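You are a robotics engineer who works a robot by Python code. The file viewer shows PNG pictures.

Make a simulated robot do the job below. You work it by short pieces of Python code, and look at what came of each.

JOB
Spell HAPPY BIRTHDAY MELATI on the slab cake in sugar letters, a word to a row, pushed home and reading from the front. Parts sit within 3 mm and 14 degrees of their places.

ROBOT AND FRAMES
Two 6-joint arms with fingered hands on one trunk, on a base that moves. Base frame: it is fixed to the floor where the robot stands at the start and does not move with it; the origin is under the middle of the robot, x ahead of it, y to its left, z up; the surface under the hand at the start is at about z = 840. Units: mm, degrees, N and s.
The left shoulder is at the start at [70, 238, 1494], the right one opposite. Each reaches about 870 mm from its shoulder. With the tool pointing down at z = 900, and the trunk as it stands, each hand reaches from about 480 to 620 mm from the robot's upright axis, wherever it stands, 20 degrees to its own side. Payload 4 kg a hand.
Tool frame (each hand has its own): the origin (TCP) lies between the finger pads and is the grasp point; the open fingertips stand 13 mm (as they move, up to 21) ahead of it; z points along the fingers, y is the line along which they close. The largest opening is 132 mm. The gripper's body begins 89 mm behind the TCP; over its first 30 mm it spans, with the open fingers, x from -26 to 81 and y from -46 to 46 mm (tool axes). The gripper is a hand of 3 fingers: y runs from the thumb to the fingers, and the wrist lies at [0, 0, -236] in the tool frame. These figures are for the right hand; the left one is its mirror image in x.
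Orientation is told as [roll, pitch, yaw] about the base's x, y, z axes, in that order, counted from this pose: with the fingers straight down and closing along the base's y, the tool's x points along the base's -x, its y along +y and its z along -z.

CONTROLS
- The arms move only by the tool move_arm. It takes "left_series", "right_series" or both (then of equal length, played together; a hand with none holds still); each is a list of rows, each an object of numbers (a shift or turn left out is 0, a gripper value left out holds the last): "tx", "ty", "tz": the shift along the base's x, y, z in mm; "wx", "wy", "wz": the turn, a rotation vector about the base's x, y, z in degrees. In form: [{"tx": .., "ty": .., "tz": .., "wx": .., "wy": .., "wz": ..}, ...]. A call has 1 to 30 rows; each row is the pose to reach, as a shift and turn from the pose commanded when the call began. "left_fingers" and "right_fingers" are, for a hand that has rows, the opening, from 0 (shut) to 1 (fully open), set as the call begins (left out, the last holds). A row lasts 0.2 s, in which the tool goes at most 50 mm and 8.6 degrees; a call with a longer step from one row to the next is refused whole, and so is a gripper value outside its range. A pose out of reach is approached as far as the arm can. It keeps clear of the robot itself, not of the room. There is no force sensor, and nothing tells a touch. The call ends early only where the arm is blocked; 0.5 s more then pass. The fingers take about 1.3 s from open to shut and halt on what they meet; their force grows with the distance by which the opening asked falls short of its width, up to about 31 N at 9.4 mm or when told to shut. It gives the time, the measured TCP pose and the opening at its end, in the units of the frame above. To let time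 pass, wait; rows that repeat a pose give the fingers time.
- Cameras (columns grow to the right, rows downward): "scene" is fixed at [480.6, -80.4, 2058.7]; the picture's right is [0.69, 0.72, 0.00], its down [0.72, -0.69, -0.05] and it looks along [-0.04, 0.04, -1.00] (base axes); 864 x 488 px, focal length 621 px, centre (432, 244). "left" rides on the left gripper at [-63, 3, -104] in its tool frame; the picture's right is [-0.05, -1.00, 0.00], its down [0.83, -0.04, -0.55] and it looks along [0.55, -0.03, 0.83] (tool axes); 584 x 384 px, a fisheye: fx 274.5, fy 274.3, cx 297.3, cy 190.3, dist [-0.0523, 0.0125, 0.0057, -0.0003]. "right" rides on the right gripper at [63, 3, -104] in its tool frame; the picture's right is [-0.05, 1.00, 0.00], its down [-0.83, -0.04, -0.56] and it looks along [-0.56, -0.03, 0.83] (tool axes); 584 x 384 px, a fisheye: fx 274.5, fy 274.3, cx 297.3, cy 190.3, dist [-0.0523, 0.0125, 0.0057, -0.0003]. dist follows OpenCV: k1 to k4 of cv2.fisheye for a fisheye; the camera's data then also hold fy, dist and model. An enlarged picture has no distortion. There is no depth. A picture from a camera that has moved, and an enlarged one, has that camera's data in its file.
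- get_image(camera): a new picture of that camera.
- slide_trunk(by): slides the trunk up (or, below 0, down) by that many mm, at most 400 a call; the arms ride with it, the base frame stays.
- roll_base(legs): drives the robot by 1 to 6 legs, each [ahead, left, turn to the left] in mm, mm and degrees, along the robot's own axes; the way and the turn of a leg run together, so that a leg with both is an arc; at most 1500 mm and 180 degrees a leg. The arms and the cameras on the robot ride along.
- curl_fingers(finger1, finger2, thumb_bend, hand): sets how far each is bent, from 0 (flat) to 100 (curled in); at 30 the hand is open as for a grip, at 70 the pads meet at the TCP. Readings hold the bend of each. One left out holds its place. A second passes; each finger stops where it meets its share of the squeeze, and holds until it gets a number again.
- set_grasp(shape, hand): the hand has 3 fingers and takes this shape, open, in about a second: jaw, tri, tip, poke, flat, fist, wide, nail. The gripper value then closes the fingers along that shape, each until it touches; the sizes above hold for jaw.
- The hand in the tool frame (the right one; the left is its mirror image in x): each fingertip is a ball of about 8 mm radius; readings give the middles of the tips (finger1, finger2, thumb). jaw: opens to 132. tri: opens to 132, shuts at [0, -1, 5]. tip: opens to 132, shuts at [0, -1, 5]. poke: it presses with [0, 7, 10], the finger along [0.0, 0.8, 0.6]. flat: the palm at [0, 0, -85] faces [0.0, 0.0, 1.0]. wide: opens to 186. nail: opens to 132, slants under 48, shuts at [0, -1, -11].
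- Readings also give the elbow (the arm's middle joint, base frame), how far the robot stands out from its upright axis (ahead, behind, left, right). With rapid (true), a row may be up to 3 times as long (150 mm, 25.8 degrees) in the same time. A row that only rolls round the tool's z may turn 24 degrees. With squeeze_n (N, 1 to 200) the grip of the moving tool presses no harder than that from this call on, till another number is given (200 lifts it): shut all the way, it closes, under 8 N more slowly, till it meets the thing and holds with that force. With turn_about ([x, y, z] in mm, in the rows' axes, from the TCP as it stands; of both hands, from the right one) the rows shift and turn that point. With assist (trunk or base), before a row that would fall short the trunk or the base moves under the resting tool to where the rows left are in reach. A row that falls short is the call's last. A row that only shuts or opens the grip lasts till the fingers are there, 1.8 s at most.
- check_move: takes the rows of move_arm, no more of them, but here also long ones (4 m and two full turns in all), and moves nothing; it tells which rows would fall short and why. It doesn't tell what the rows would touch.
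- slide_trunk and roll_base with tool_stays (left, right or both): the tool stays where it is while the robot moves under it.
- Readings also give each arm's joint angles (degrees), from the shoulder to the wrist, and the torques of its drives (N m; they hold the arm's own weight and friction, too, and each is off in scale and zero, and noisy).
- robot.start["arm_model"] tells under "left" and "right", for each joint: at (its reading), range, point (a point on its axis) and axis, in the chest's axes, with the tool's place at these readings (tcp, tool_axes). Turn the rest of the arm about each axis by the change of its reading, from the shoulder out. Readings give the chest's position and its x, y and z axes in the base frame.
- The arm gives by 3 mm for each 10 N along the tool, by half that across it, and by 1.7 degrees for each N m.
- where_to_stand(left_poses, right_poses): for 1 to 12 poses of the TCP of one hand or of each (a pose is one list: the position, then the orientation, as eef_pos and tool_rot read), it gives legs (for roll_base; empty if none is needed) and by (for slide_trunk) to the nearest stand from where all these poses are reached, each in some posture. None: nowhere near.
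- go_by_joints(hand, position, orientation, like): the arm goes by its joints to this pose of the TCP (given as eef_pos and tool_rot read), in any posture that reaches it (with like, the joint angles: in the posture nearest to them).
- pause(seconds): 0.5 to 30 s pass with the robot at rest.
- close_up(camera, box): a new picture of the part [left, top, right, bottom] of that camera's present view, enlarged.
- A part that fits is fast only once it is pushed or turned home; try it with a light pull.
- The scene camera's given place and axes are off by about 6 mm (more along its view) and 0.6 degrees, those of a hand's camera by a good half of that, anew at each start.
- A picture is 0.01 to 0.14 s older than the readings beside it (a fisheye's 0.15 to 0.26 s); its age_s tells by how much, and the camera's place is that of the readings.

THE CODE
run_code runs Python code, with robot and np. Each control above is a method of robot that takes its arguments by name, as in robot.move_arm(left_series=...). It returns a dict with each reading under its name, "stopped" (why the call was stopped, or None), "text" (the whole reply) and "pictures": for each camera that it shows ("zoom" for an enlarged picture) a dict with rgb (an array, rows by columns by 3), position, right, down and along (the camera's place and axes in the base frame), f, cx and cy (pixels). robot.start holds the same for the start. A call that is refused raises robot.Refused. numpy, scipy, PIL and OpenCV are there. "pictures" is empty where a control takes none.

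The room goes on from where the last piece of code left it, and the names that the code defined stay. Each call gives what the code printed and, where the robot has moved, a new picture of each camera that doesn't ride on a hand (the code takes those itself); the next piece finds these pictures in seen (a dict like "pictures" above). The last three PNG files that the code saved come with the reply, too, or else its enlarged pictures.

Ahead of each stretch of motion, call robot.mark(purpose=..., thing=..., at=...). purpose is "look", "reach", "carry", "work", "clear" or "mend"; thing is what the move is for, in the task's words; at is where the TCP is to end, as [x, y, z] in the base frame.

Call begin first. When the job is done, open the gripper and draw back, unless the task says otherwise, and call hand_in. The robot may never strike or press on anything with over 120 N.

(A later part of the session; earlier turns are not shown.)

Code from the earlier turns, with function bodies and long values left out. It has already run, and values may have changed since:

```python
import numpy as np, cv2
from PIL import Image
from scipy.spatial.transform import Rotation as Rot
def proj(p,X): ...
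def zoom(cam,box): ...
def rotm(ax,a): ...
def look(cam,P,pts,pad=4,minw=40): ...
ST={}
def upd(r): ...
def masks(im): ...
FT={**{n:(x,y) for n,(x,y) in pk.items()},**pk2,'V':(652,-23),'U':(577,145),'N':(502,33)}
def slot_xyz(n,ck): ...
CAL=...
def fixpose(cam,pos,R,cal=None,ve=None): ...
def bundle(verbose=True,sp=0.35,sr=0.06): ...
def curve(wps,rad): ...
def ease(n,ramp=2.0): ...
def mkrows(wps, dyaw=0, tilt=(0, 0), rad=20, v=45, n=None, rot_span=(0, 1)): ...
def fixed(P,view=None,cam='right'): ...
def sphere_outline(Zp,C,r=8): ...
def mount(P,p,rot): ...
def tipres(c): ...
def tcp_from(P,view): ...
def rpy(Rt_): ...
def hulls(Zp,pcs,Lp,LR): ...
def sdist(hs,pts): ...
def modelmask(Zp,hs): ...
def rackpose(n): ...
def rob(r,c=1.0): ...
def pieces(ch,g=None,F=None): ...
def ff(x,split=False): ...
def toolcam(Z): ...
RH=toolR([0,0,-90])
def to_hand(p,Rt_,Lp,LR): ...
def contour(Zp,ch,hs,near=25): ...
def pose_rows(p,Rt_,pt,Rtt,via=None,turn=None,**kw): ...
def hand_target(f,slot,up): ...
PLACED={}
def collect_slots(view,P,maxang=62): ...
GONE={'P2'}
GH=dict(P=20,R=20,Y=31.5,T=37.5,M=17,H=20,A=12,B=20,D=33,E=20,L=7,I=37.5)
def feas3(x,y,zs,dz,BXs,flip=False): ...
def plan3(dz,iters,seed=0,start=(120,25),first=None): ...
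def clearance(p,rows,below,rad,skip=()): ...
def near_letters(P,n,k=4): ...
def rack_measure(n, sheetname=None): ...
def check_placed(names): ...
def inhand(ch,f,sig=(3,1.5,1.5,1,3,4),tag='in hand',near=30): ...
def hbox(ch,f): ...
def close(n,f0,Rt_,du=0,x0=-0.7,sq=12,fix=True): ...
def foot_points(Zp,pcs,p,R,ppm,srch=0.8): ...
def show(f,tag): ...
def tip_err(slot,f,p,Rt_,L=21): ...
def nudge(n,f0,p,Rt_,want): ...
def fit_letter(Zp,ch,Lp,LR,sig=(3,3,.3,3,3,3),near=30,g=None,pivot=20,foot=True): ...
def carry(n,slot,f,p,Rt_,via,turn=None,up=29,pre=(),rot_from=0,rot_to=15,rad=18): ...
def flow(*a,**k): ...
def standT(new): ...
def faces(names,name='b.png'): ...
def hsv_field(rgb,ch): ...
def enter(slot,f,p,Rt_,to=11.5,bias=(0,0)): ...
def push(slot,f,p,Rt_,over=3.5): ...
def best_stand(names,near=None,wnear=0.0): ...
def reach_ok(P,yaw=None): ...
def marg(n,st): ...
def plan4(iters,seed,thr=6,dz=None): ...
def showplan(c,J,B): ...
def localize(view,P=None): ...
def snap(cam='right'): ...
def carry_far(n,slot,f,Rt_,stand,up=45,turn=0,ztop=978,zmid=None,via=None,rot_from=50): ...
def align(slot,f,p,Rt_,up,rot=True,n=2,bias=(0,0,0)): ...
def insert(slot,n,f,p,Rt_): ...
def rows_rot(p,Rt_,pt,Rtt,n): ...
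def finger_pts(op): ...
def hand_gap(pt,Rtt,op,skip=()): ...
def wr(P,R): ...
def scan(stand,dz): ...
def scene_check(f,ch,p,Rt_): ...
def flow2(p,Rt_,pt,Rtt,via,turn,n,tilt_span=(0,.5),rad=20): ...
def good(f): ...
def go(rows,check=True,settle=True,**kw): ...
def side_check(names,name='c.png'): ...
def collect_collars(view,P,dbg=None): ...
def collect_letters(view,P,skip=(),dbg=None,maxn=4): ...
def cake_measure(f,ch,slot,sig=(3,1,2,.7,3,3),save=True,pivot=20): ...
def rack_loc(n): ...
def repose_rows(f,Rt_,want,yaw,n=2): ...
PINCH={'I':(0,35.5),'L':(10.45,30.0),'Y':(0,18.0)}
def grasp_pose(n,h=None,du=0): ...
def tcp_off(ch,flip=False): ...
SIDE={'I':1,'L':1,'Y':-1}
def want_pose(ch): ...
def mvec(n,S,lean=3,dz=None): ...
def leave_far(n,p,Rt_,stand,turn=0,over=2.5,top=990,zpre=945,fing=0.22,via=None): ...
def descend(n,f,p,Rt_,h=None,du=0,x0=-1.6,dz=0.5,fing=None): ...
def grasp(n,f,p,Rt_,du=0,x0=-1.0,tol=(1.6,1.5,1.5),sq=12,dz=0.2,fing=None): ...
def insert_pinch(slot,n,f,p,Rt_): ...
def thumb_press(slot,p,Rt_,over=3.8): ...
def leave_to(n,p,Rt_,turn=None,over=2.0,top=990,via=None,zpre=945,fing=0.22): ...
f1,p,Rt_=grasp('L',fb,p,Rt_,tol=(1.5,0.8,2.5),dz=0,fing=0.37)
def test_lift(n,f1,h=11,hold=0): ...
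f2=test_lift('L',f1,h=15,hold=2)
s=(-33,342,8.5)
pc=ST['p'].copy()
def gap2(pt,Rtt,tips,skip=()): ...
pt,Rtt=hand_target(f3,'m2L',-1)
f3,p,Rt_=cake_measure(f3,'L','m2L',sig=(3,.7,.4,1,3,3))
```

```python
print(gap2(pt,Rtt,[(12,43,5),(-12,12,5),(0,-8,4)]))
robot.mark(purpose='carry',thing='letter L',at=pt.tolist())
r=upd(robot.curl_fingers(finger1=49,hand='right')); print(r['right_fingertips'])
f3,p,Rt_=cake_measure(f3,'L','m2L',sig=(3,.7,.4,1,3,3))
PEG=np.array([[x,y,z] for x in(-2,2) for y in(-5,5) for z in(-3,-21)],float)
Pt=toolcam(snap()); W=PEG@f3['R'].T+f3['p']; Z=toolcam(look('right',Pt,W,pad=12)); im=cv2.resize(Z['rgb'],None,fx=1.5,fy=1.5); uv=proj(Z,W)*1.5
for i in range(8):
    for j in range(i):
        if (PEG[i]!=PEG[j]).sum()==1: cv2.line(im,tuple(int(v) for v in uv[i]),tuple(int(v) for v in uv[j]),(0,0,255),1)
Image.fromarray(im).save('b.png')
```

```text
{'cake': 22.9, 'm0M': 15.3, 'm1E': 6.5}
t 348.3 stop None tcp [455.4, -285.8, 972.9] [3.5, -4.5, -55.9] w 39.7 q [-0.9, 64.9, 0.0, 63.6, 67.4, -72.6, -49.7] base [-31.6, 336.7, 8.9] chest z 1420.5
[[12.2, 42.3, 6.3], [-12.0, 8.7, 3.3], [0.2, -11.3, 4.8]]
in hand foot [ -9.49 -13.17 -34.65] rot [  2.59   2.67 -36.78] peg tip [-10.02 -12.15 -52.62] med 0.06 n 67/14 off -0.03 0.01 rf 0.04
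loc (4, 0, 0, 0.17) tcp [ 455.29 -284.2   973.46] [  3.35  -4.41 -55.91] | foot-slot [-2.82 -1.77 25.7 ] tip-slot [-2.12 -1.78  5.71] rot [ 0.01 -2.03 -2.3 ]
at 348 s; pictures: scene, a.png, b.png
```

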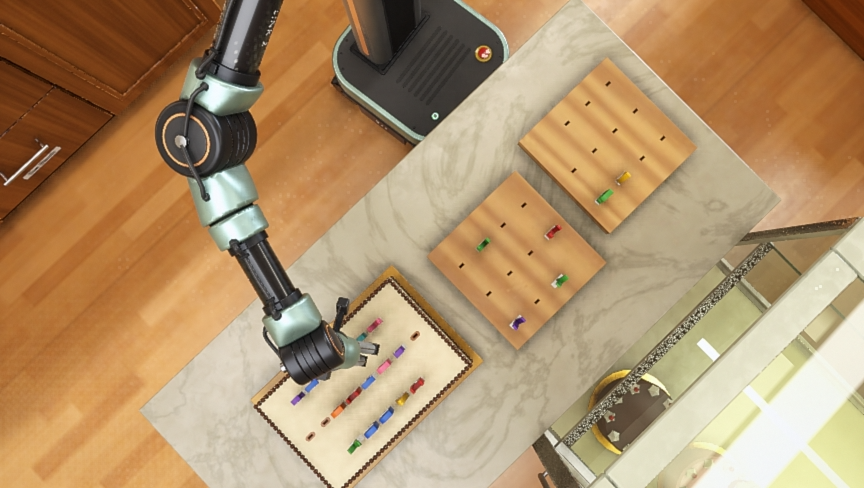

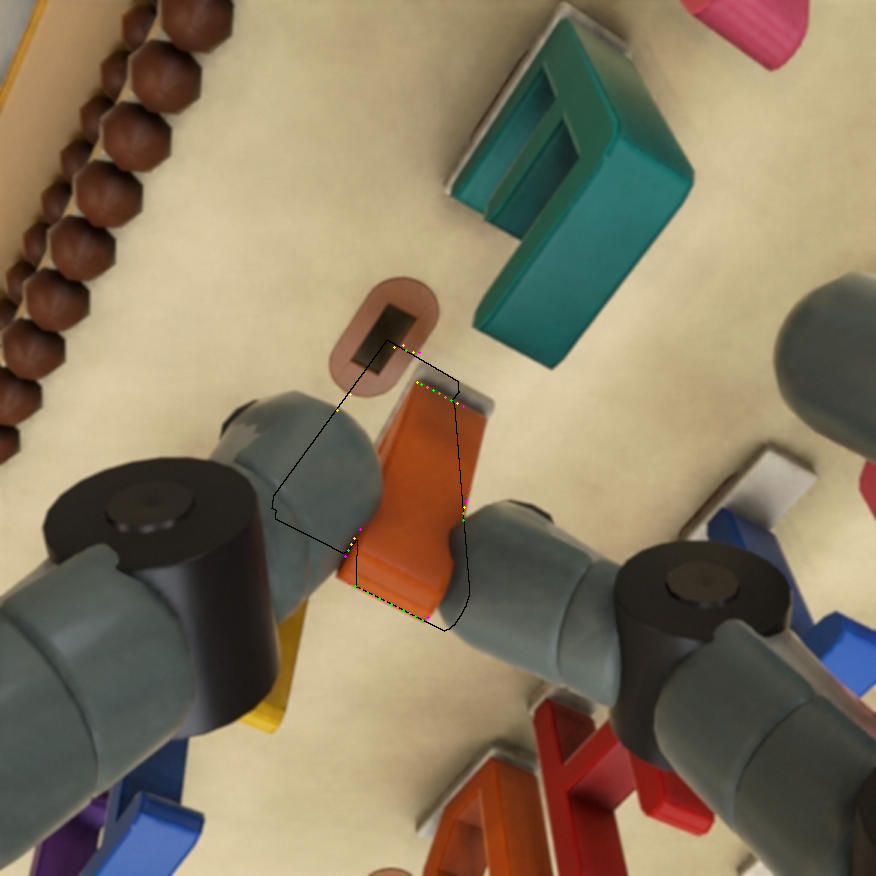

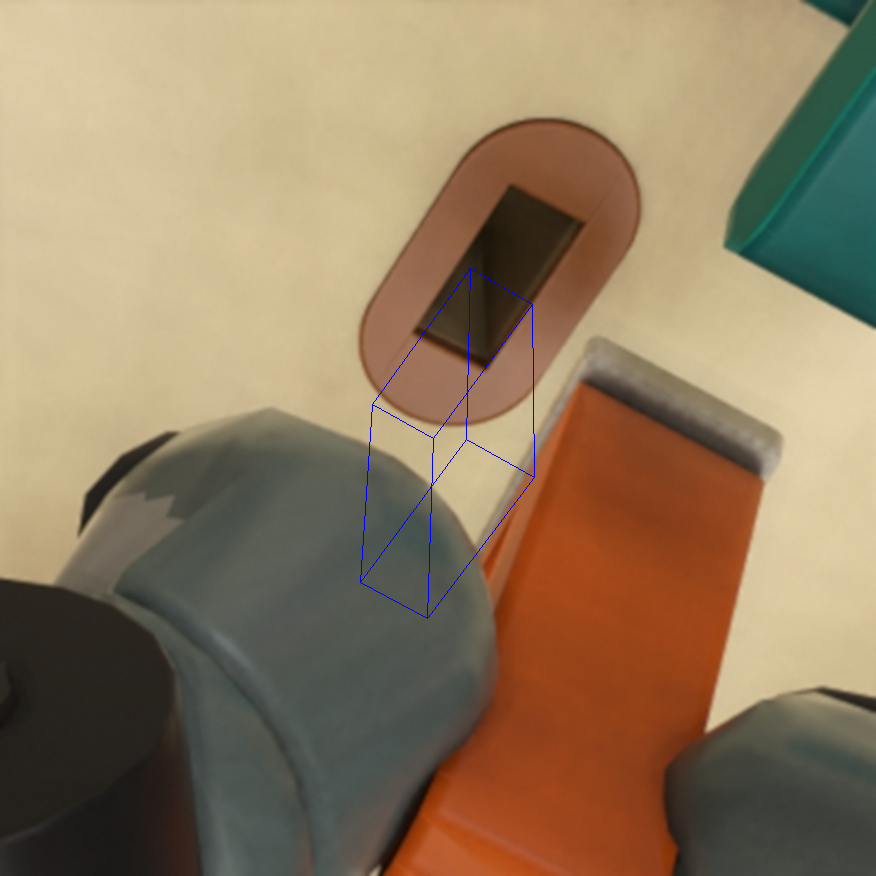

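```python
def multi_fit(ch,f,cands,sig=(2,2,1,3,3,3)):
    Z=toolcam(zoom('right',hbox(ch,f))); out=[]
    for (px,py,pz),rv in cands:
        R=Rot.from_rotvec(np.radians(rv)).as_matrix()@rotm([0,0,1],-34*SIDE[ch]); pp=np.array([px,py,pz])-R@[0,*PINCH[ch]]
        try: g=fit_letter(Z,ch,pp,R,sig=sig,near=40,pivot=25); show(g,str(rv)); out.append(g)
        except Exception as e: print(e)
    return out
G=multi_fit('L',f3,[((-2.5,-6,-4.5),rv) for rv in [(0,-5,0),(-3,-8,0),(3,-8,0),(-5,-3,0),(0,-12,0),(-6,-10,0)]])
g=max(G,key=lambda g:g['n']/(0.05+g['med'])); Image.fromarray(g['im']).save('a.png'); print(g['p']+g['R']@[0,*PINCH['L']])
```

```text
(0, -5, 0) foot [ -4.1  -16.88 -35.06] rot [ -0.16  -8.26 -30.1 ] peg tip [ -1.64 -17.6  -52.88] med 0.06 n 187/6 off -0.11 -0.01 rf -0.13
(-3, -8, 0) foot [ -4.08 -16.82 -34.9 ] rot [ -0.25  -8.33 -30.08] peg tip [ -1.61 -17.57 -52.71] med 0.06 n 187/6 off -0.11 -0.01 rf -0.12
(3, -8, 0) foot [ -4.12 -17.18 -35.71] rot [  0.07  -8.28 -30.22] peg tip [ -1.64 -17.82 -53.53] med 0.06 n 189/6 off -0.11 -0.01 rf -0.10
(-5, -3, 0) foot [ -4.07 -16.49 -34.18] rot [ -0.49  -8.28 -29.96] peg tip [ -1.64 -17.3  -52.  ] med 0.06 n 186/6 off -0.12 -0.01 rf -0.12
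(0, -12, 0) foot [ -4.09 -17.15 -35.61] rot [  0.    -8.33 -30.16] peg tip [ -1.61 -17.82 -53.42] med 0.06 n 189/6 off -0.10 -0.01 rf -0.10
(-6, -10, 0) foot [ -4.06 -16.71 -34.62] rot [ -0.36  -8.36 -30.02] peg tip [ -1.6  -17.49 -52.44] med 0.06 n 187/6 off -0.11 -0.01 rf -0.11
[-3.01 -7.   -5.53]
at 348 s; pictures: a.png
```

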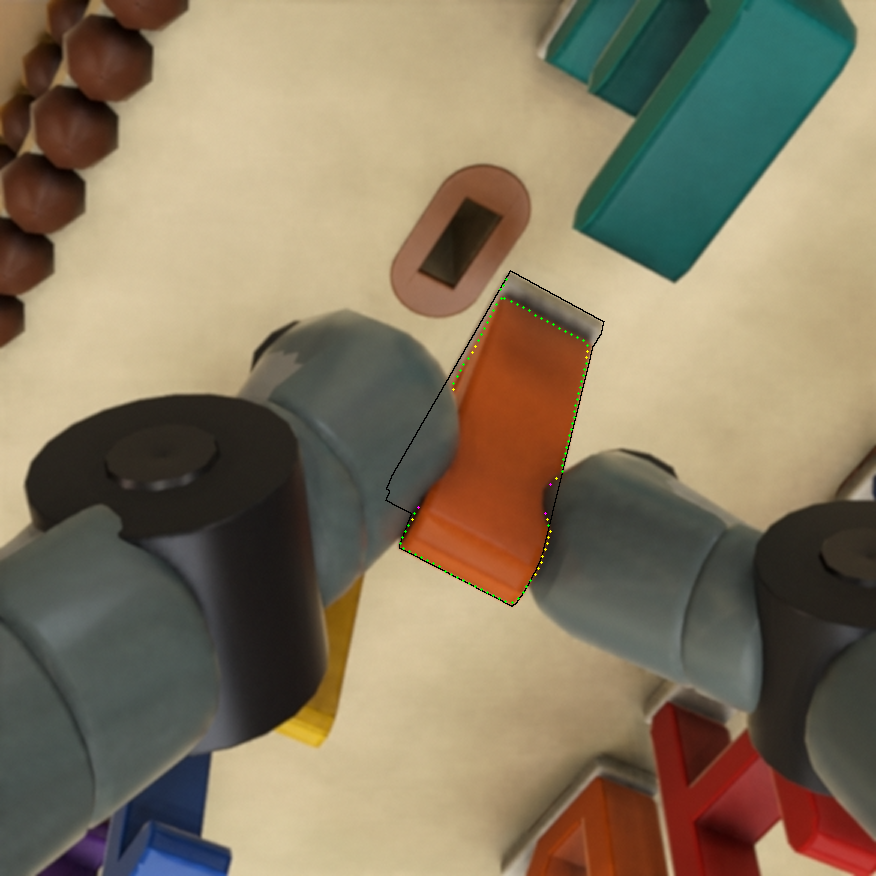

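```python
g=G[5]; f3=inhand('L',g,sig=(1,1,.2,1,1.5,2)); print(f3['p']+f3['R']@[0,*PINCH['L']])
print('now tip',tip_err('m2L',f3,p,Rt_))
pt,Rtt=hand_target(f3,'m2L',-1); print(pt,rpy(Rtt),gap2(pt,Rtt,[(12,43,5),(-12,9,5),(0,-11,4)]),gap2(pt,Rtt,[(12,43,5),(-12,29,5),(0,-11,4)]))
for up in (24,-4):
    pt,Rtt=hand_target(f3,'m2L',up); print(robot.check_move(right_series=pose_rows(p,Rt_,pt,Rtt,v=10,n=3))['text'][:300])
```

```text
in hand foot [ -3.99 -16.78 -34.65] rot [ -0.44  -8.27 -29.34] peg tip [ -1.55 -17.57 -52.46] med 0.06 n 189/8 off -0.11 -0.01 rf -0.12
[-2.95 -6.37 -4.65]
now tip [ 8.38 -1.44  8.85]
[ 461.09 -282.13  947.22] [ -7.8    2.49 -61.03] {'cake': 18.8, 'b3T': 19.8, 'b2R': 10.6, 'm1E': 5.4, 'b1I': 11.9} {'cake': 18.8, 'b3T': 12.8, 'b2R': 7.6, 'm1E': 5.4, 'b1I': 11.9}
every row is in reach
right fingertips at the last pose, as now bent (base frame): [[490.0, -254.0, 961.0], [473.0, -291.0, 967.0], [450.0, -290.0, 969.0]]
every row is in reach
right fingertips at the last pose, as now bent (base frame): [[490.0, -254.0, 933.0], [473.0, -291.0, 939.0], [450.0, -290.0, 941.0]]
at 348 s; pictures: scene, 2015_zoom.png
```

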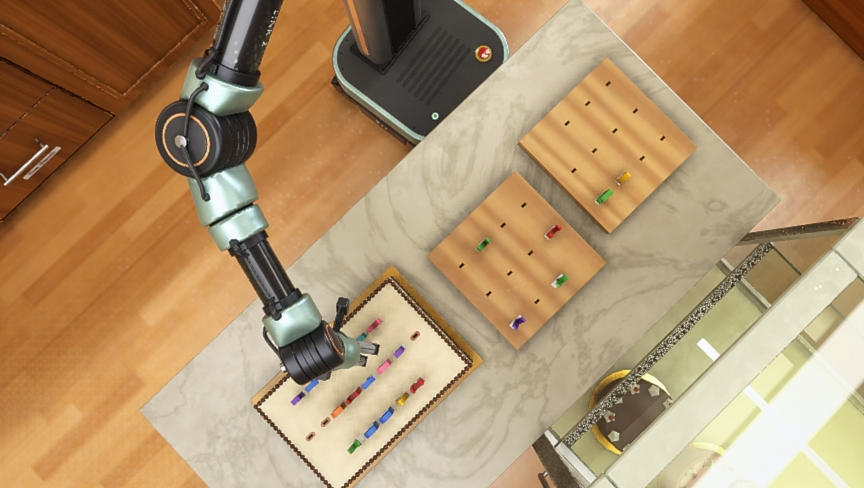

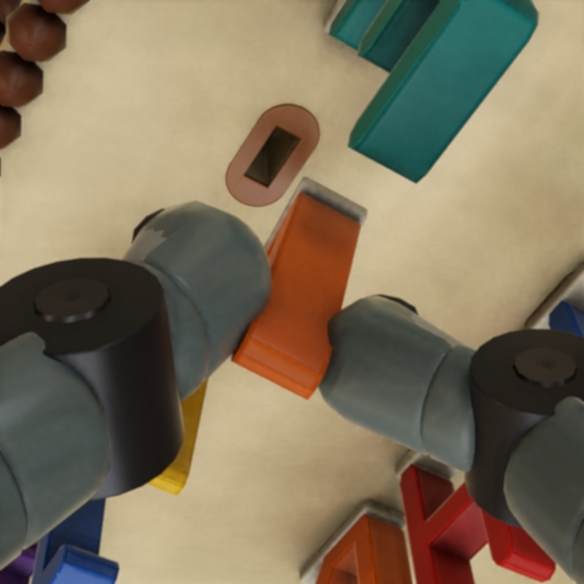

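```python
align('m2L',f3,p,Rt_,25.5,n=4)
f3,p,Rt_=cake_measure(f3,'L','m2L',sig=(3,.7,.3,1,4,3))
```

```text
t 349.7 stop None tcp [459.2, -284.1, 973.5] [-7.9, 2.5, -61.0] w 35.2 q [25.3, 52.5, 0.0, 44.7, 41.0, -91.2, -54.9] base [-31.6, 336.7, 8.9] chest z 1420.9
[[12.2, 42.3, 6.3], [-12.1, 10.8, 4.7], [0.2, -6.9, 4.5]]
in hand foot [ -1.56 -13.96 -34.87] rot [  1.67  -4.48 -28.22] peg tip [ -0.08 -13.79 -52.8 ] med 0.12 n 93/18 off 0.10 0.02 rf 0.14
loc (3, 0, 0, 0.06) tcp [ 460.31 -283.14  973.7 ] [ -7.86   2.4  -60.98] | foot-slot [-0.29  2.63 25.09] tip-slot [-1.74  2.99  5.14] rot [1.05 4.17 1.06]
at 350 s; pictures: scene, a.png
```

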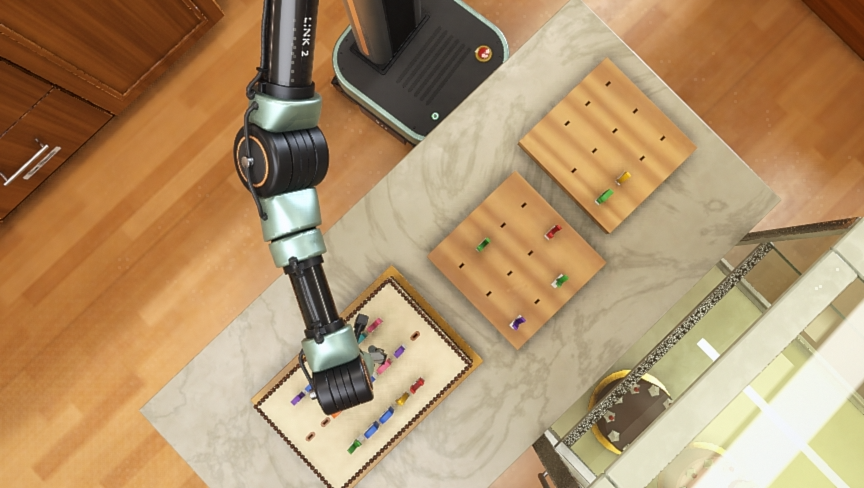

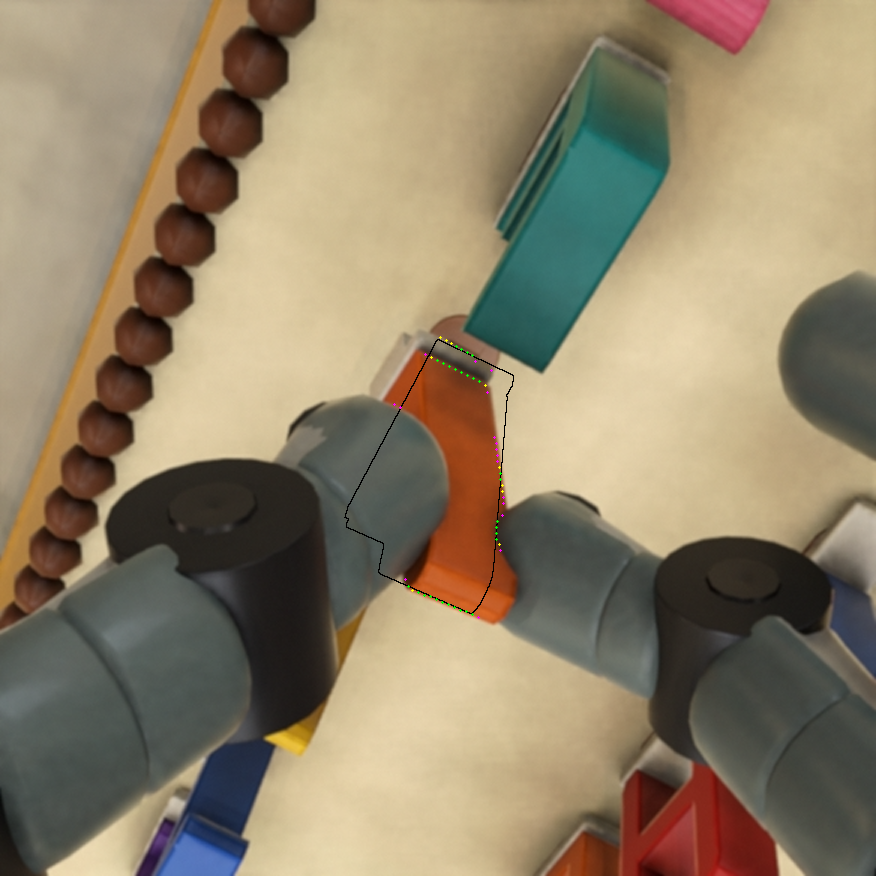

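```python
G=multi_fit('L',f3,[((1.5,-6,-4.4),rv) for rv in [(3,4.5,0),(4,7,0),(1,3,0)]],sig=(2,1,.3,2,3,3))
g=max(G,key=lambda g:g['n']/(0.05+g['med'])); Image.fromarray(g['im']).save('a.png'); print(g['p']+g['R']@[0,*PINCH['L']], tip_err('m2L',g,p,Rt_))
pt,Rtt=hand_target(g,'m2L',-1); print(pt,rpy(Rtt),gap2(pt,Rtt,[(12,43,5),(-12,12,5),(0,-7,4)]))
```

```text
(3, 4.5, 0) foot [ -4.4  -11.72 -34.34] rot [  4.24   2.97 -33.07] peg tip [ -4.91 -10.2  -52.26] med 0.09 n 170/64 off -0.06 -0.06 rf -0.13
(4, 7, 0) foot [ -4.41 -11.65 -34.22] rot [  4.24   3.01 -33.07] peg tip [ -4.93 -10.13 -52.15] med 0.09 n 170/64 off -0.07 -0.06 rf -0.18
(1, 3, 0) foot [ -4.38 -11.71 -34.2 ] rot [  4.08   2.83 -33.05] peg tip [ -4.86 -10.25 -52.14] med 0.10 n 170/62 off -0.04 -0.05 rf -0.12
[ 2.17 -5.46 -3.76] [-7.87  3.86  8.66]
[ 455.95 -285.66  945.96] [  1.66  -4.85 -57.22] {'cake': 22.6, 'm0M': 16.7, 'm1E': 7.2}
at 350 s; pictures: a.png
```

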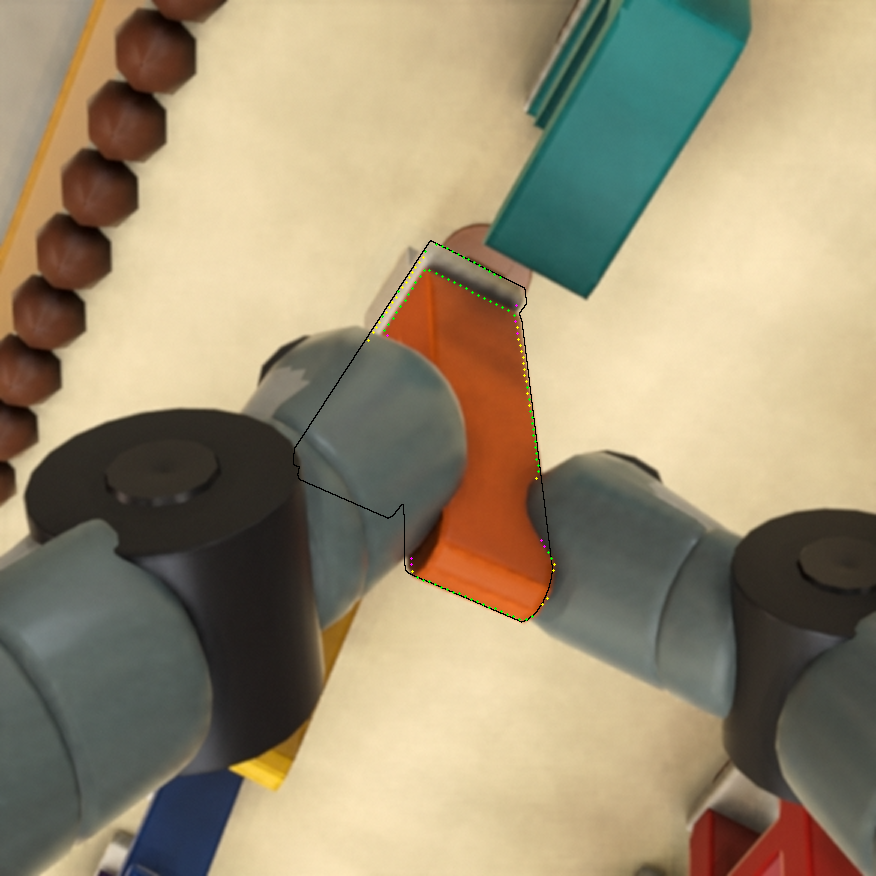

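```python
f3=G[0]
align('m2L',f3,p,Rt_,24.5,n=4)
f3,p,Rt_=cake_measure(f3,'L','m2L',sig=(3,.7,.3,1.5,4,3))
```

```text
t 351.0 stop None tcp [455.2, -286.3, 970.8] [1.6, -4.8, -57.5] w 35.2 q [1.2, 63.3, 0.0, 63.3, 63.2, -74.7, -47.6] base [-31.6, 336.7, 8.9] chest z 1420.9
[[12.2, 42.3, 6.3], [-12.1, 10.8, 4.7], [0.2, -6.9, 4.5]]
in hand foot [ -4.53 -11.75 -34.36] rot [  4.31   3.32 -32.99] peg tip [ -5.13 -10.18 -52.28] med 0.10 n 137/37 off -0.06 -0.05 rf -0.13
loc (3, 0, 1, 0.19) tcp [ 456.35 -284.48  971.49] [  1.59  -4.82 -57.45] | foot-slot [ 0.25  1.01 24.39] tip-slot [0.11 1.   4.39] rot [-0.03  0.39 -0.16]
at 351 s; pictures: scene, a.png
```

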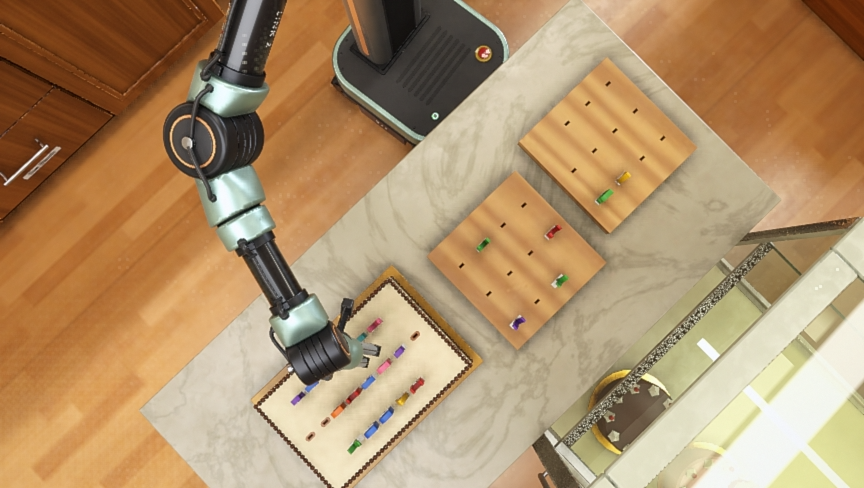

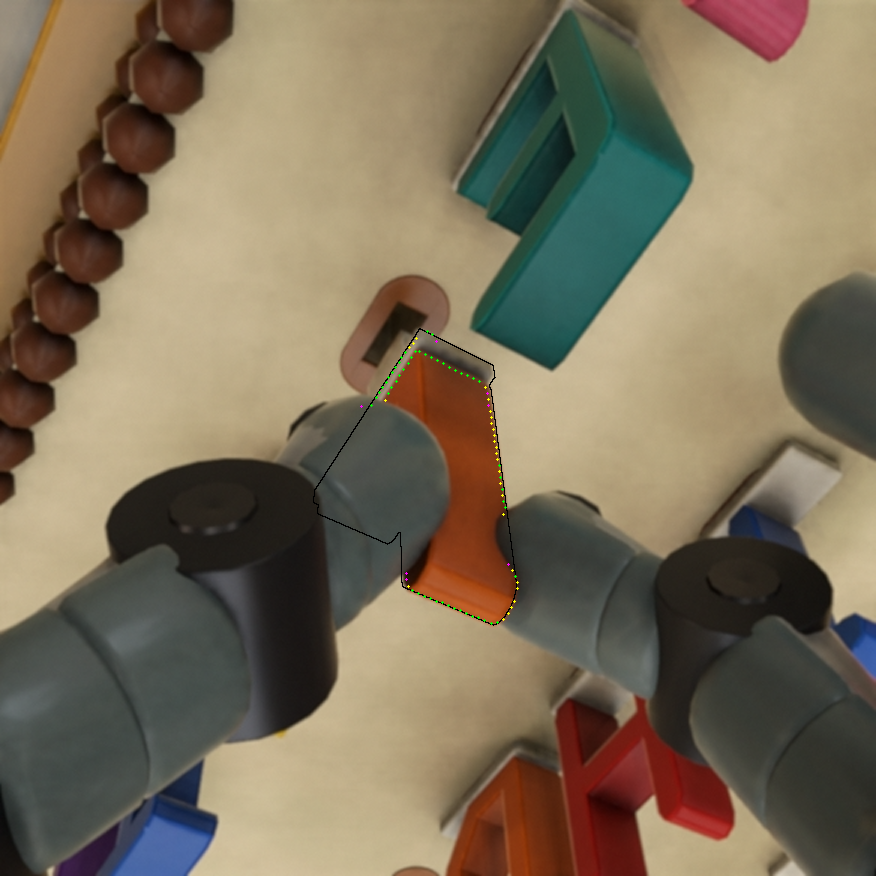

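```python
ok,f,p,Rt_=insert_pinch('m2L','L',f3,p,Rt_)
print(ok); side_check(['m1E','m2L','b2R','b3T'])
```

```text
t 352.7 stop None tcp [454.6, -285.9, 958.6] [1.6, -4.8, -57.5] w 35.2 q [2.7, 61.3, 0.0, 61.1, 61.2, -74.2, -49.1] base [-31.6, 336.7, 8.9] chest z 1420.9
[[12.2, 42.3, 6.3], [-12.1, 10.8, 4.7], [0.2, -6.9, 4.5]] [5.89, 10.61, -0.83, 2.09, -0.12, -0.06, 0.09]
in hand foot [ -4.75 -11.64 -34.44] rot [  4.4    3.66 -33.32] peg tip [ -5.45 -10.01 -52.35] med 0.05 n 133/25 off -0.07 0.02 rf 0.07
loc (3, 0, 1, 0.31) tcp [ 455.39 -285.95  959.52] [  1.64  -4.81 -57.47] | foot-slot [-0.95 -0.49 12.32] tip-slot [-1.19 -0.48 -7.68] rot [ 0.01  0.69 -0.52]
asked [-0.12 -1.  ] -12.891016858381931 moved [ -0.96  -1.48 -11.97]
t 354.0 stop None tcp [454.0, -287.4, 946.9] [1.6, -4.9, -57.6] w 34.8 q [4.4, 59.1, 0.0, 58.6, 59.0, -73.5, -50.7] base [-31.6, 336.7, 8.9] chest z 1421.3
[[12.2, 42.3, 6.3], [-12.1, 10.8, 4.7], [0.2, -6.9, 4.5]] [5.1, 9.48, -0.79, 1.56, -0.07, 0.12, -0.03]
in hand foot [ -4.56 -12.3  -34.54] rot [  4.15   3.55 -33.02] peg tip [ -5.25 -10.76 -52.46] med 0.07 n 113/47 off -0.09 -0.03 rf -0.04
loc (3, 0, 0, 0.13) tcp [ 456.19 -285.41  946.53] [  1.63  -4.81 -57.44] | foot-slot [ 0.37 -0.4  -0.71] tip-slot [  0.19  -0.48 -20.71] rot [-0.22  0.53 -0.2 ]
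moved [  0.8    0.55 -12.99] short 1.1315779450130095
up -0.7070872267006507
True
m1E offset [ 0.42 -0.15 -0.26  0.25  0.44 -0.1 ] 319 145 0.04
m2L offset [ 0.3  -0.06  0.75 -0.04  0.84 -0.38] 281 113 0.05
b2R offset [-0.16 -0.56  0.16  0.31 -0.87 -0.79] 204 11 0.13
b3T offset [ 0.39  0.5   0.33 -0.31  0.28  0.19] 54 83 0.04
at 354 s; pictures: scene, a.png, c.png
```

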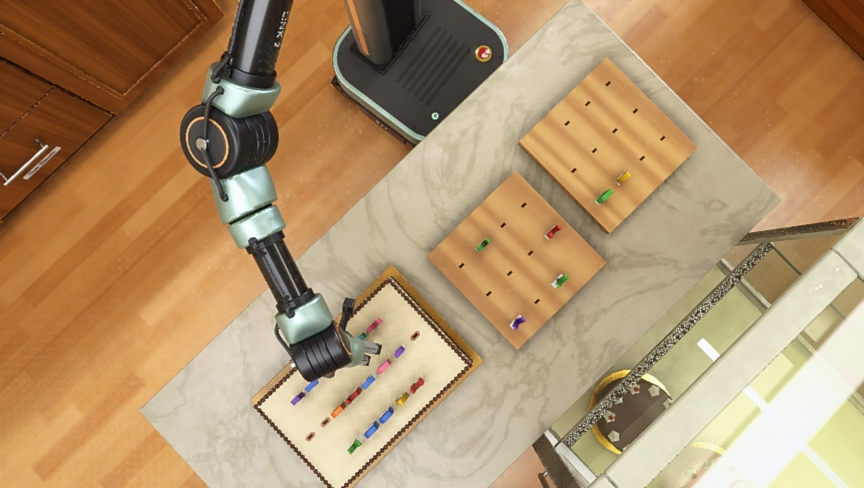

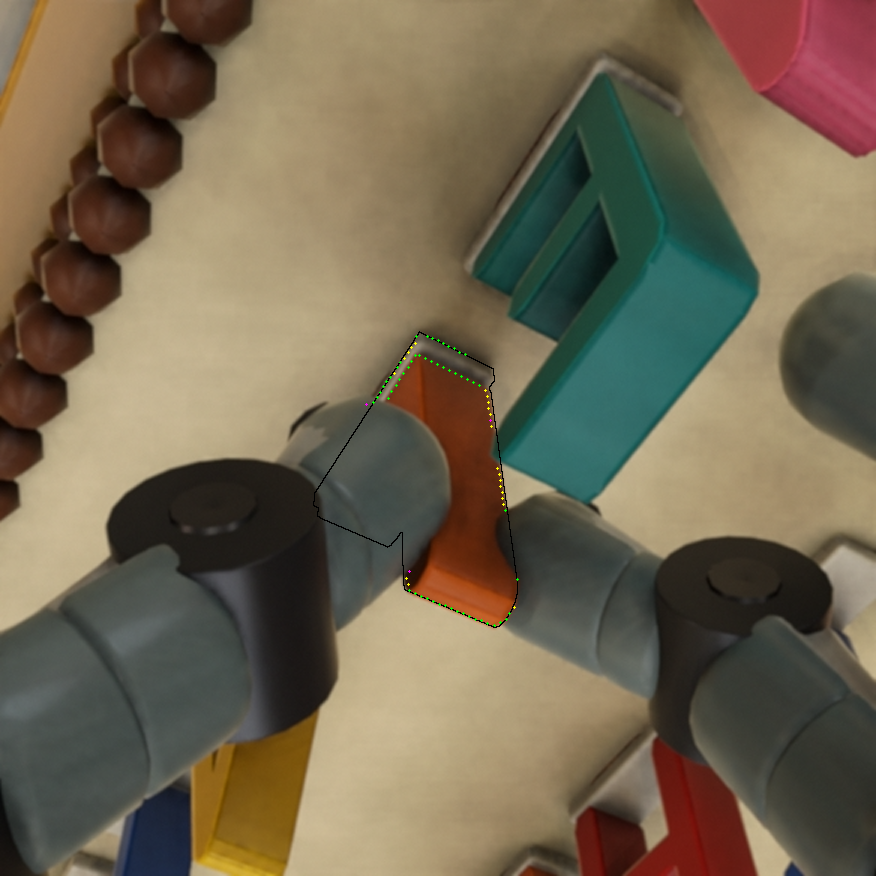

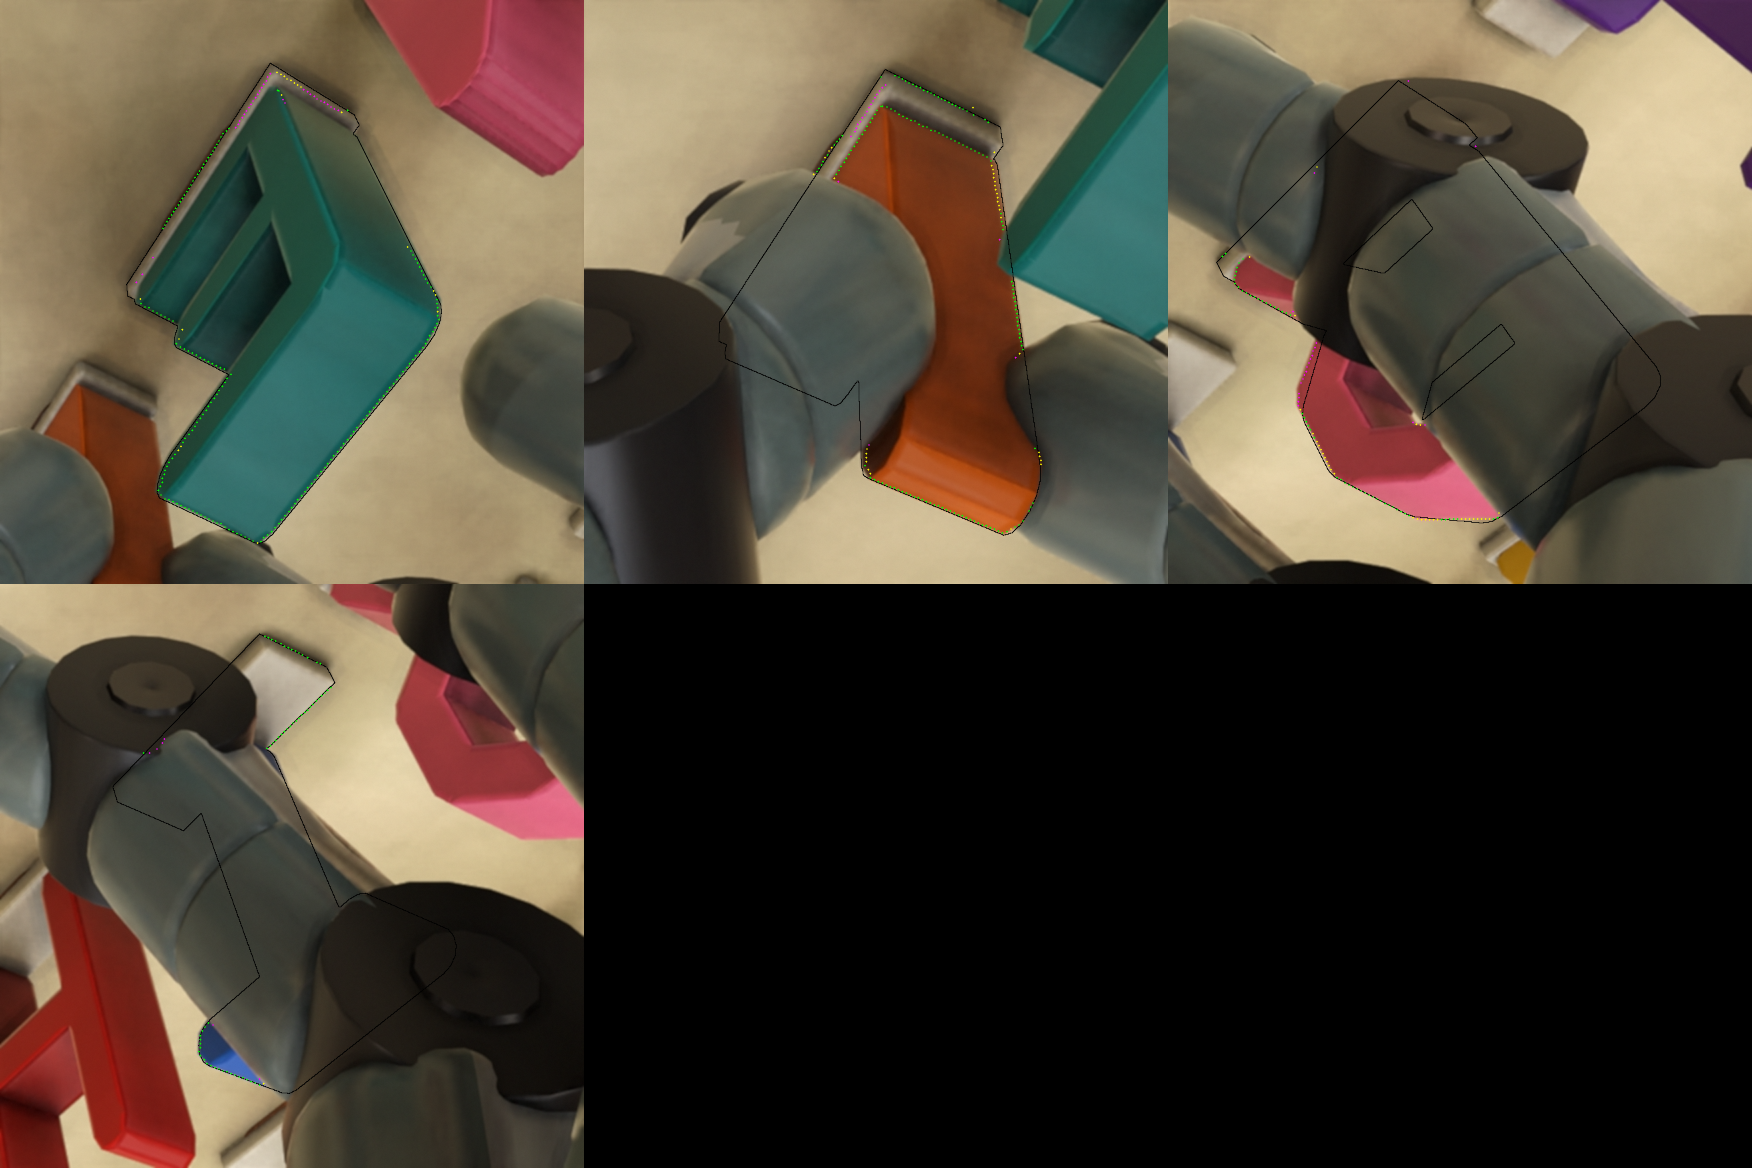

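```python
PLACED['m2L']='L'
p,Rt_,short=thumb_press('m2L',p+[1.0,0.9,0],Rt_,over=3.0); side_check(['m1E','m2L','m3A'])
```

```text
[11.02  0.33 19.44]
[[12.2, 42.3, 6.3], [-12.2, 28.5, 4.6], [0.3, -9.2, 4.3]] [5.66, 10.76, -0.71, 2.12, -0.05, 0.0, 0.02]
t 357.6 stop None tcp [466.1, -285.3, 966.8] [1.4, -5.0, -57.4] w 37.5 q [7.5, 59.5, 0.0, 58.7, 57.7, -76.5, -50.5] base [-31.7, 336.7, 8.9] chest z 1421.3
[[12.2, 42.3, 6.3], [-12.5, 29.6, 4.6], [0.3, -9.2, 4.3]] [3.81, 7.63, -0.71, 1.33, 0.14, 0.16, 0.07]
loc (3, 0, 0, 0.19) [ 466.6  -285.22  966.59] short 3.6163635473376416
m1E offset [ 0.64 -0.41 -0.92  0.02  0.1  -0.15] 247 53 0.03
m2L offset [ 0.46 -0.15  0.64 -0.2   0.    0.09] 314 62 0.02
m3A offset [ 0.04 -0.02  0.89 -0.14 -0.16 -0.8 ] 31 47 0.17
at 358 s; pictures: scene, c.png
```

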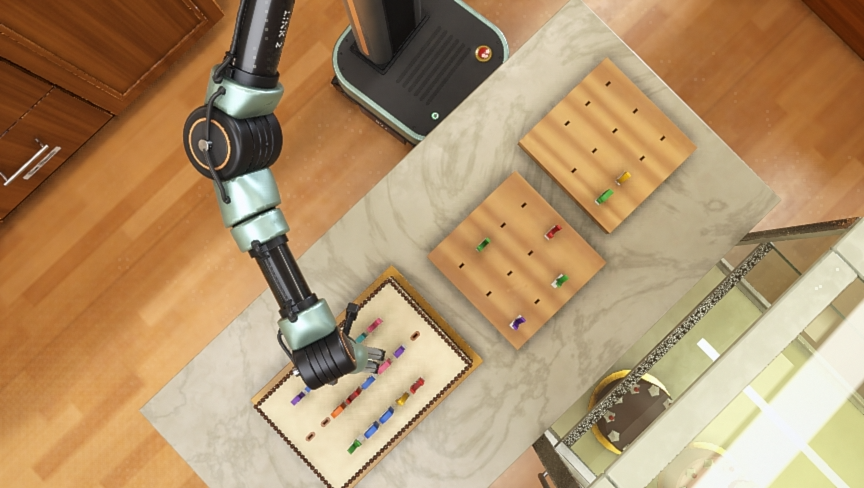

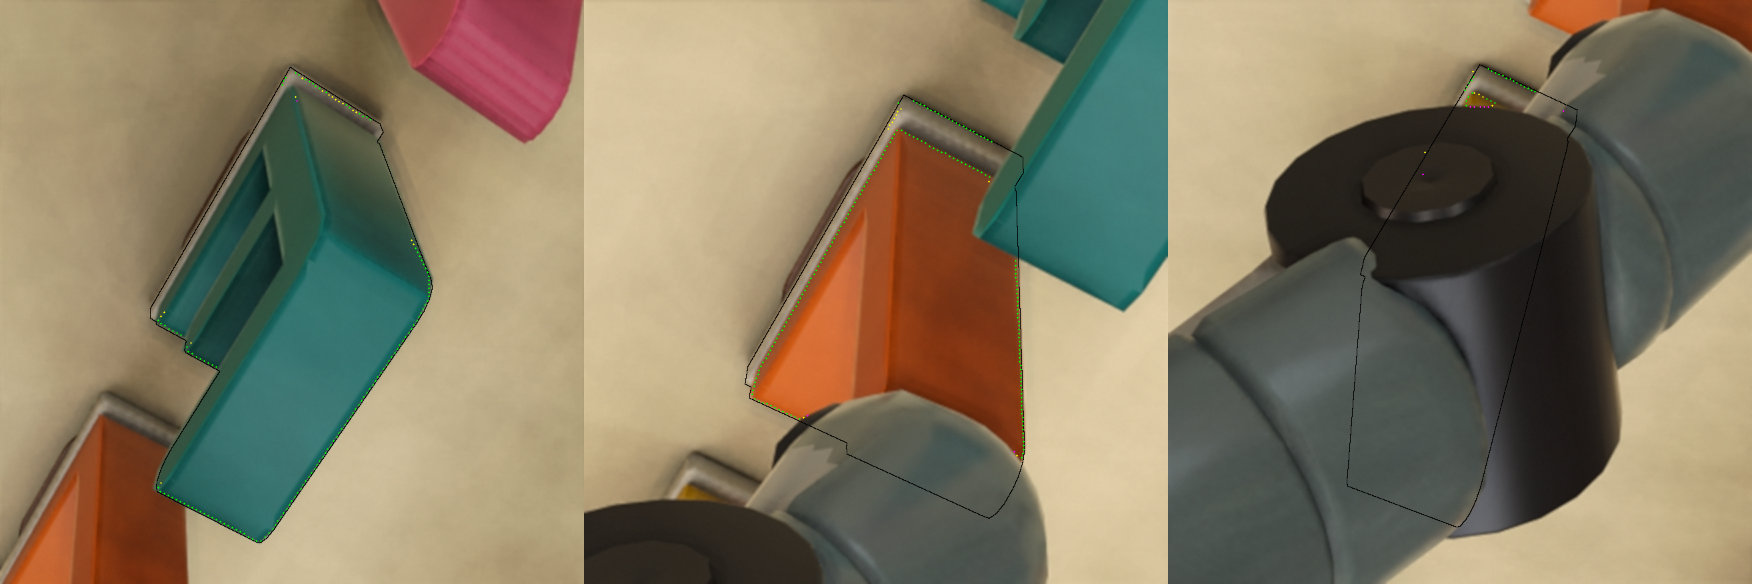

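```python
print([round(marg(n,ST['base']),1) for n in ('B','b0B','A3')])
r=leave_to('B',p,Rt_,turn=-30,over=short,top=998,fing=None)
f,p,Rt_=rack_measure('B')
check_placed(['m1E','m2L','m3A'])
```

```text
[30.4, 26.1, 11.6]
rows 18 (14.1, 'm0M')
t 362.5 stop None tcp [588.8, 246.5, 942.9] [0.2, -0.2, -89.9] w 37.8 q [35.6, -6.0, 0.0, 60.1, -4.8, -95.5, 11.5] base [-31.6, 336.7, 8.9] chest z 1421.4
rack foot [ -0.65   5.09 -70.68] rot [-0.52  0.04 -0.24] peg tip [ -0.67   4.92 -88.68] med 0.05 n 355/41 off -0.05 -0.07 rf -0.13
loc (0, 2, 0, 0.14) [ 1.67  0.38 -0.64 -0.   -0.    0.01] tcp [587.92 246.6  943.25] [  0.1    0.07 -89.79] fit shift [-0.15  3.7  -0.41 -0.45 -0.06 -0.03]
m1E [ 0.19  0.19 -0.   -0.22  0.21 -0.23 -0.06  0.  ] 82 0.06
m2L [ 0.41 -0.49 -0.    0.18  0.21  0.78 -0.15 -0.  ] 71 0.07
m3A [-0.39 -0.41 -0.01  0.06 -0.33 -1.89 -0.14 -0.03] 89 0.08
at 362 s; pictures: scene, a.png, b.png
```

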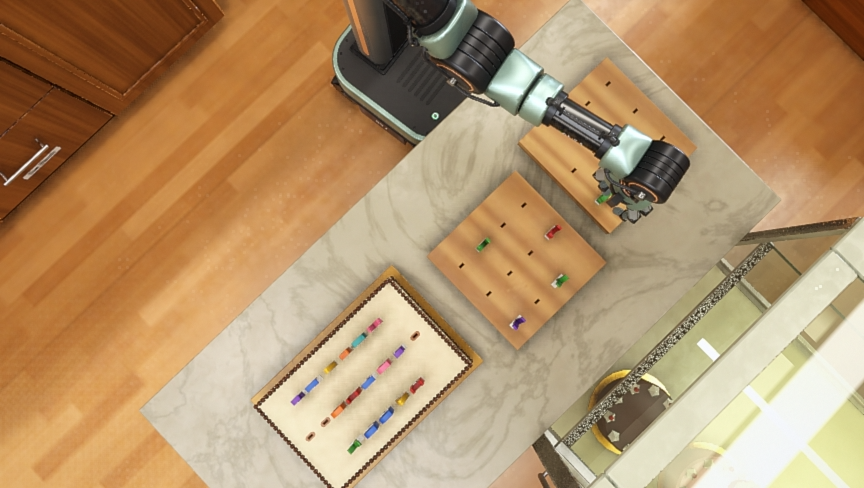

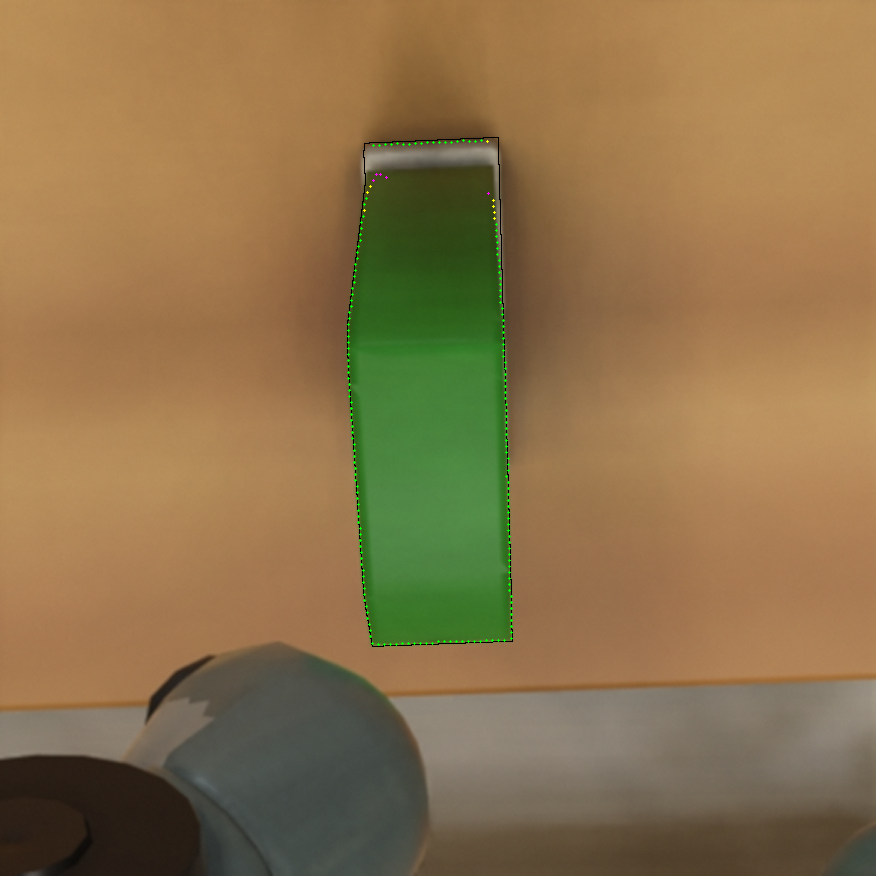

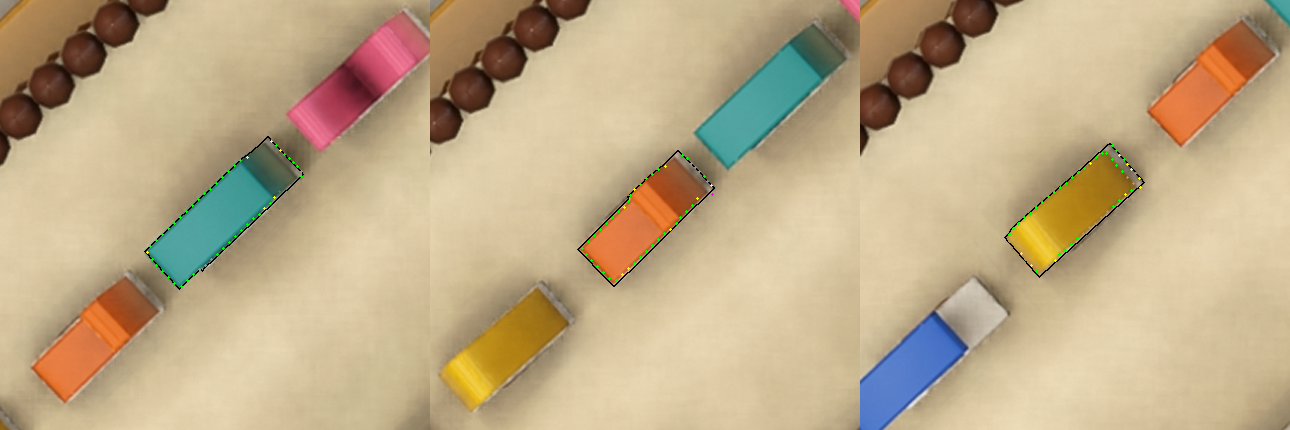

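```python
fb=dict(f); fb['p']=f['p']+(Rt_@RH.T).T@[0,0.3,0]
GH['B']=20.5
f1,p,Rt_=grasp('B',fb,p,Rt_,du=-0.6,x0=-1.0,tol=(1.6,0.9,1.2),dz=-0.2,fing=0.22)
f2=test_lift('B',f1,h=15)
```

```text
t 364.1 stop None tcp [587.4, 251.9, 897.4] [0.1, -0.2, -89.9] w 29.5 q [37.0, -6.1, 0.0, 49.2, -4.8, -86.0, 12.4] base [-31.6, 336.7, 8.9] chest z 1421.4
rack foot [ -0.3   -0.67 -24.52] rot [-0.45  0.11 -0.2 ] peg tip [ -0.34  -0.81 -42.52] med 0.05 n 453/43 off -0.04 0.04 rf 0.06
loc (0, 2, 0, 0.21) [ 1.21  0.53  0.11 -0.   -0.    0.01] tcp [587.55 251.87 896.99] [  0.16   0.08 -89.81] fit shift [-0.21  3.14 -0.51 -0.37 -0.05 -0.01]
off [ 0.7  -0.07  0.48]
t 365.8 stop None tcp [587.4, 251.8, 897.6] [0.2, -0.2, -89.9] w 8.0 q [36.8, -6.1, 0.0, 49.5, -4.8, -86.1, 12.4] base [-31.6, 336.7, 8.9] chest z 1421.4
[[11.8, 10.6, 5.2], [-12.0, 11.1, 4.9], [0.5, -10.6, 2.6]]
shut foot [ -1.21  -0.87 -24.33] rot [0.29 2.45 0.18] peg tip [ -1.98  -0.78 -42.31] med 0.05 n 276/39 off 0.09 0.09 rf 0.18
t 367.0 stop None tcp [585.7, 252.2, 912.7] [0.2, -0.2, -89.9] w 7.3 q [36.1, -6.3, 0.0, 53.4, -5.0, -89.3, 12.2] base [-31.6, 336.7, 8.9] chest z 1421.4
[[11.8, 10.6, 5.2], [-12.0, 11.1, 4.9], [-0.2, -11.2, 4.2]]
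half out foot [ -0.98  -0.59 -24.1 ] rot [ 0.51  1.62 -0.09] peg tip [ -1.49  -0.42 -42.1 ] med 0.05 n 262/39 off 0.06 0.03 rf 0.04
at 367 s; pictures: scene, a.png, b.png
```

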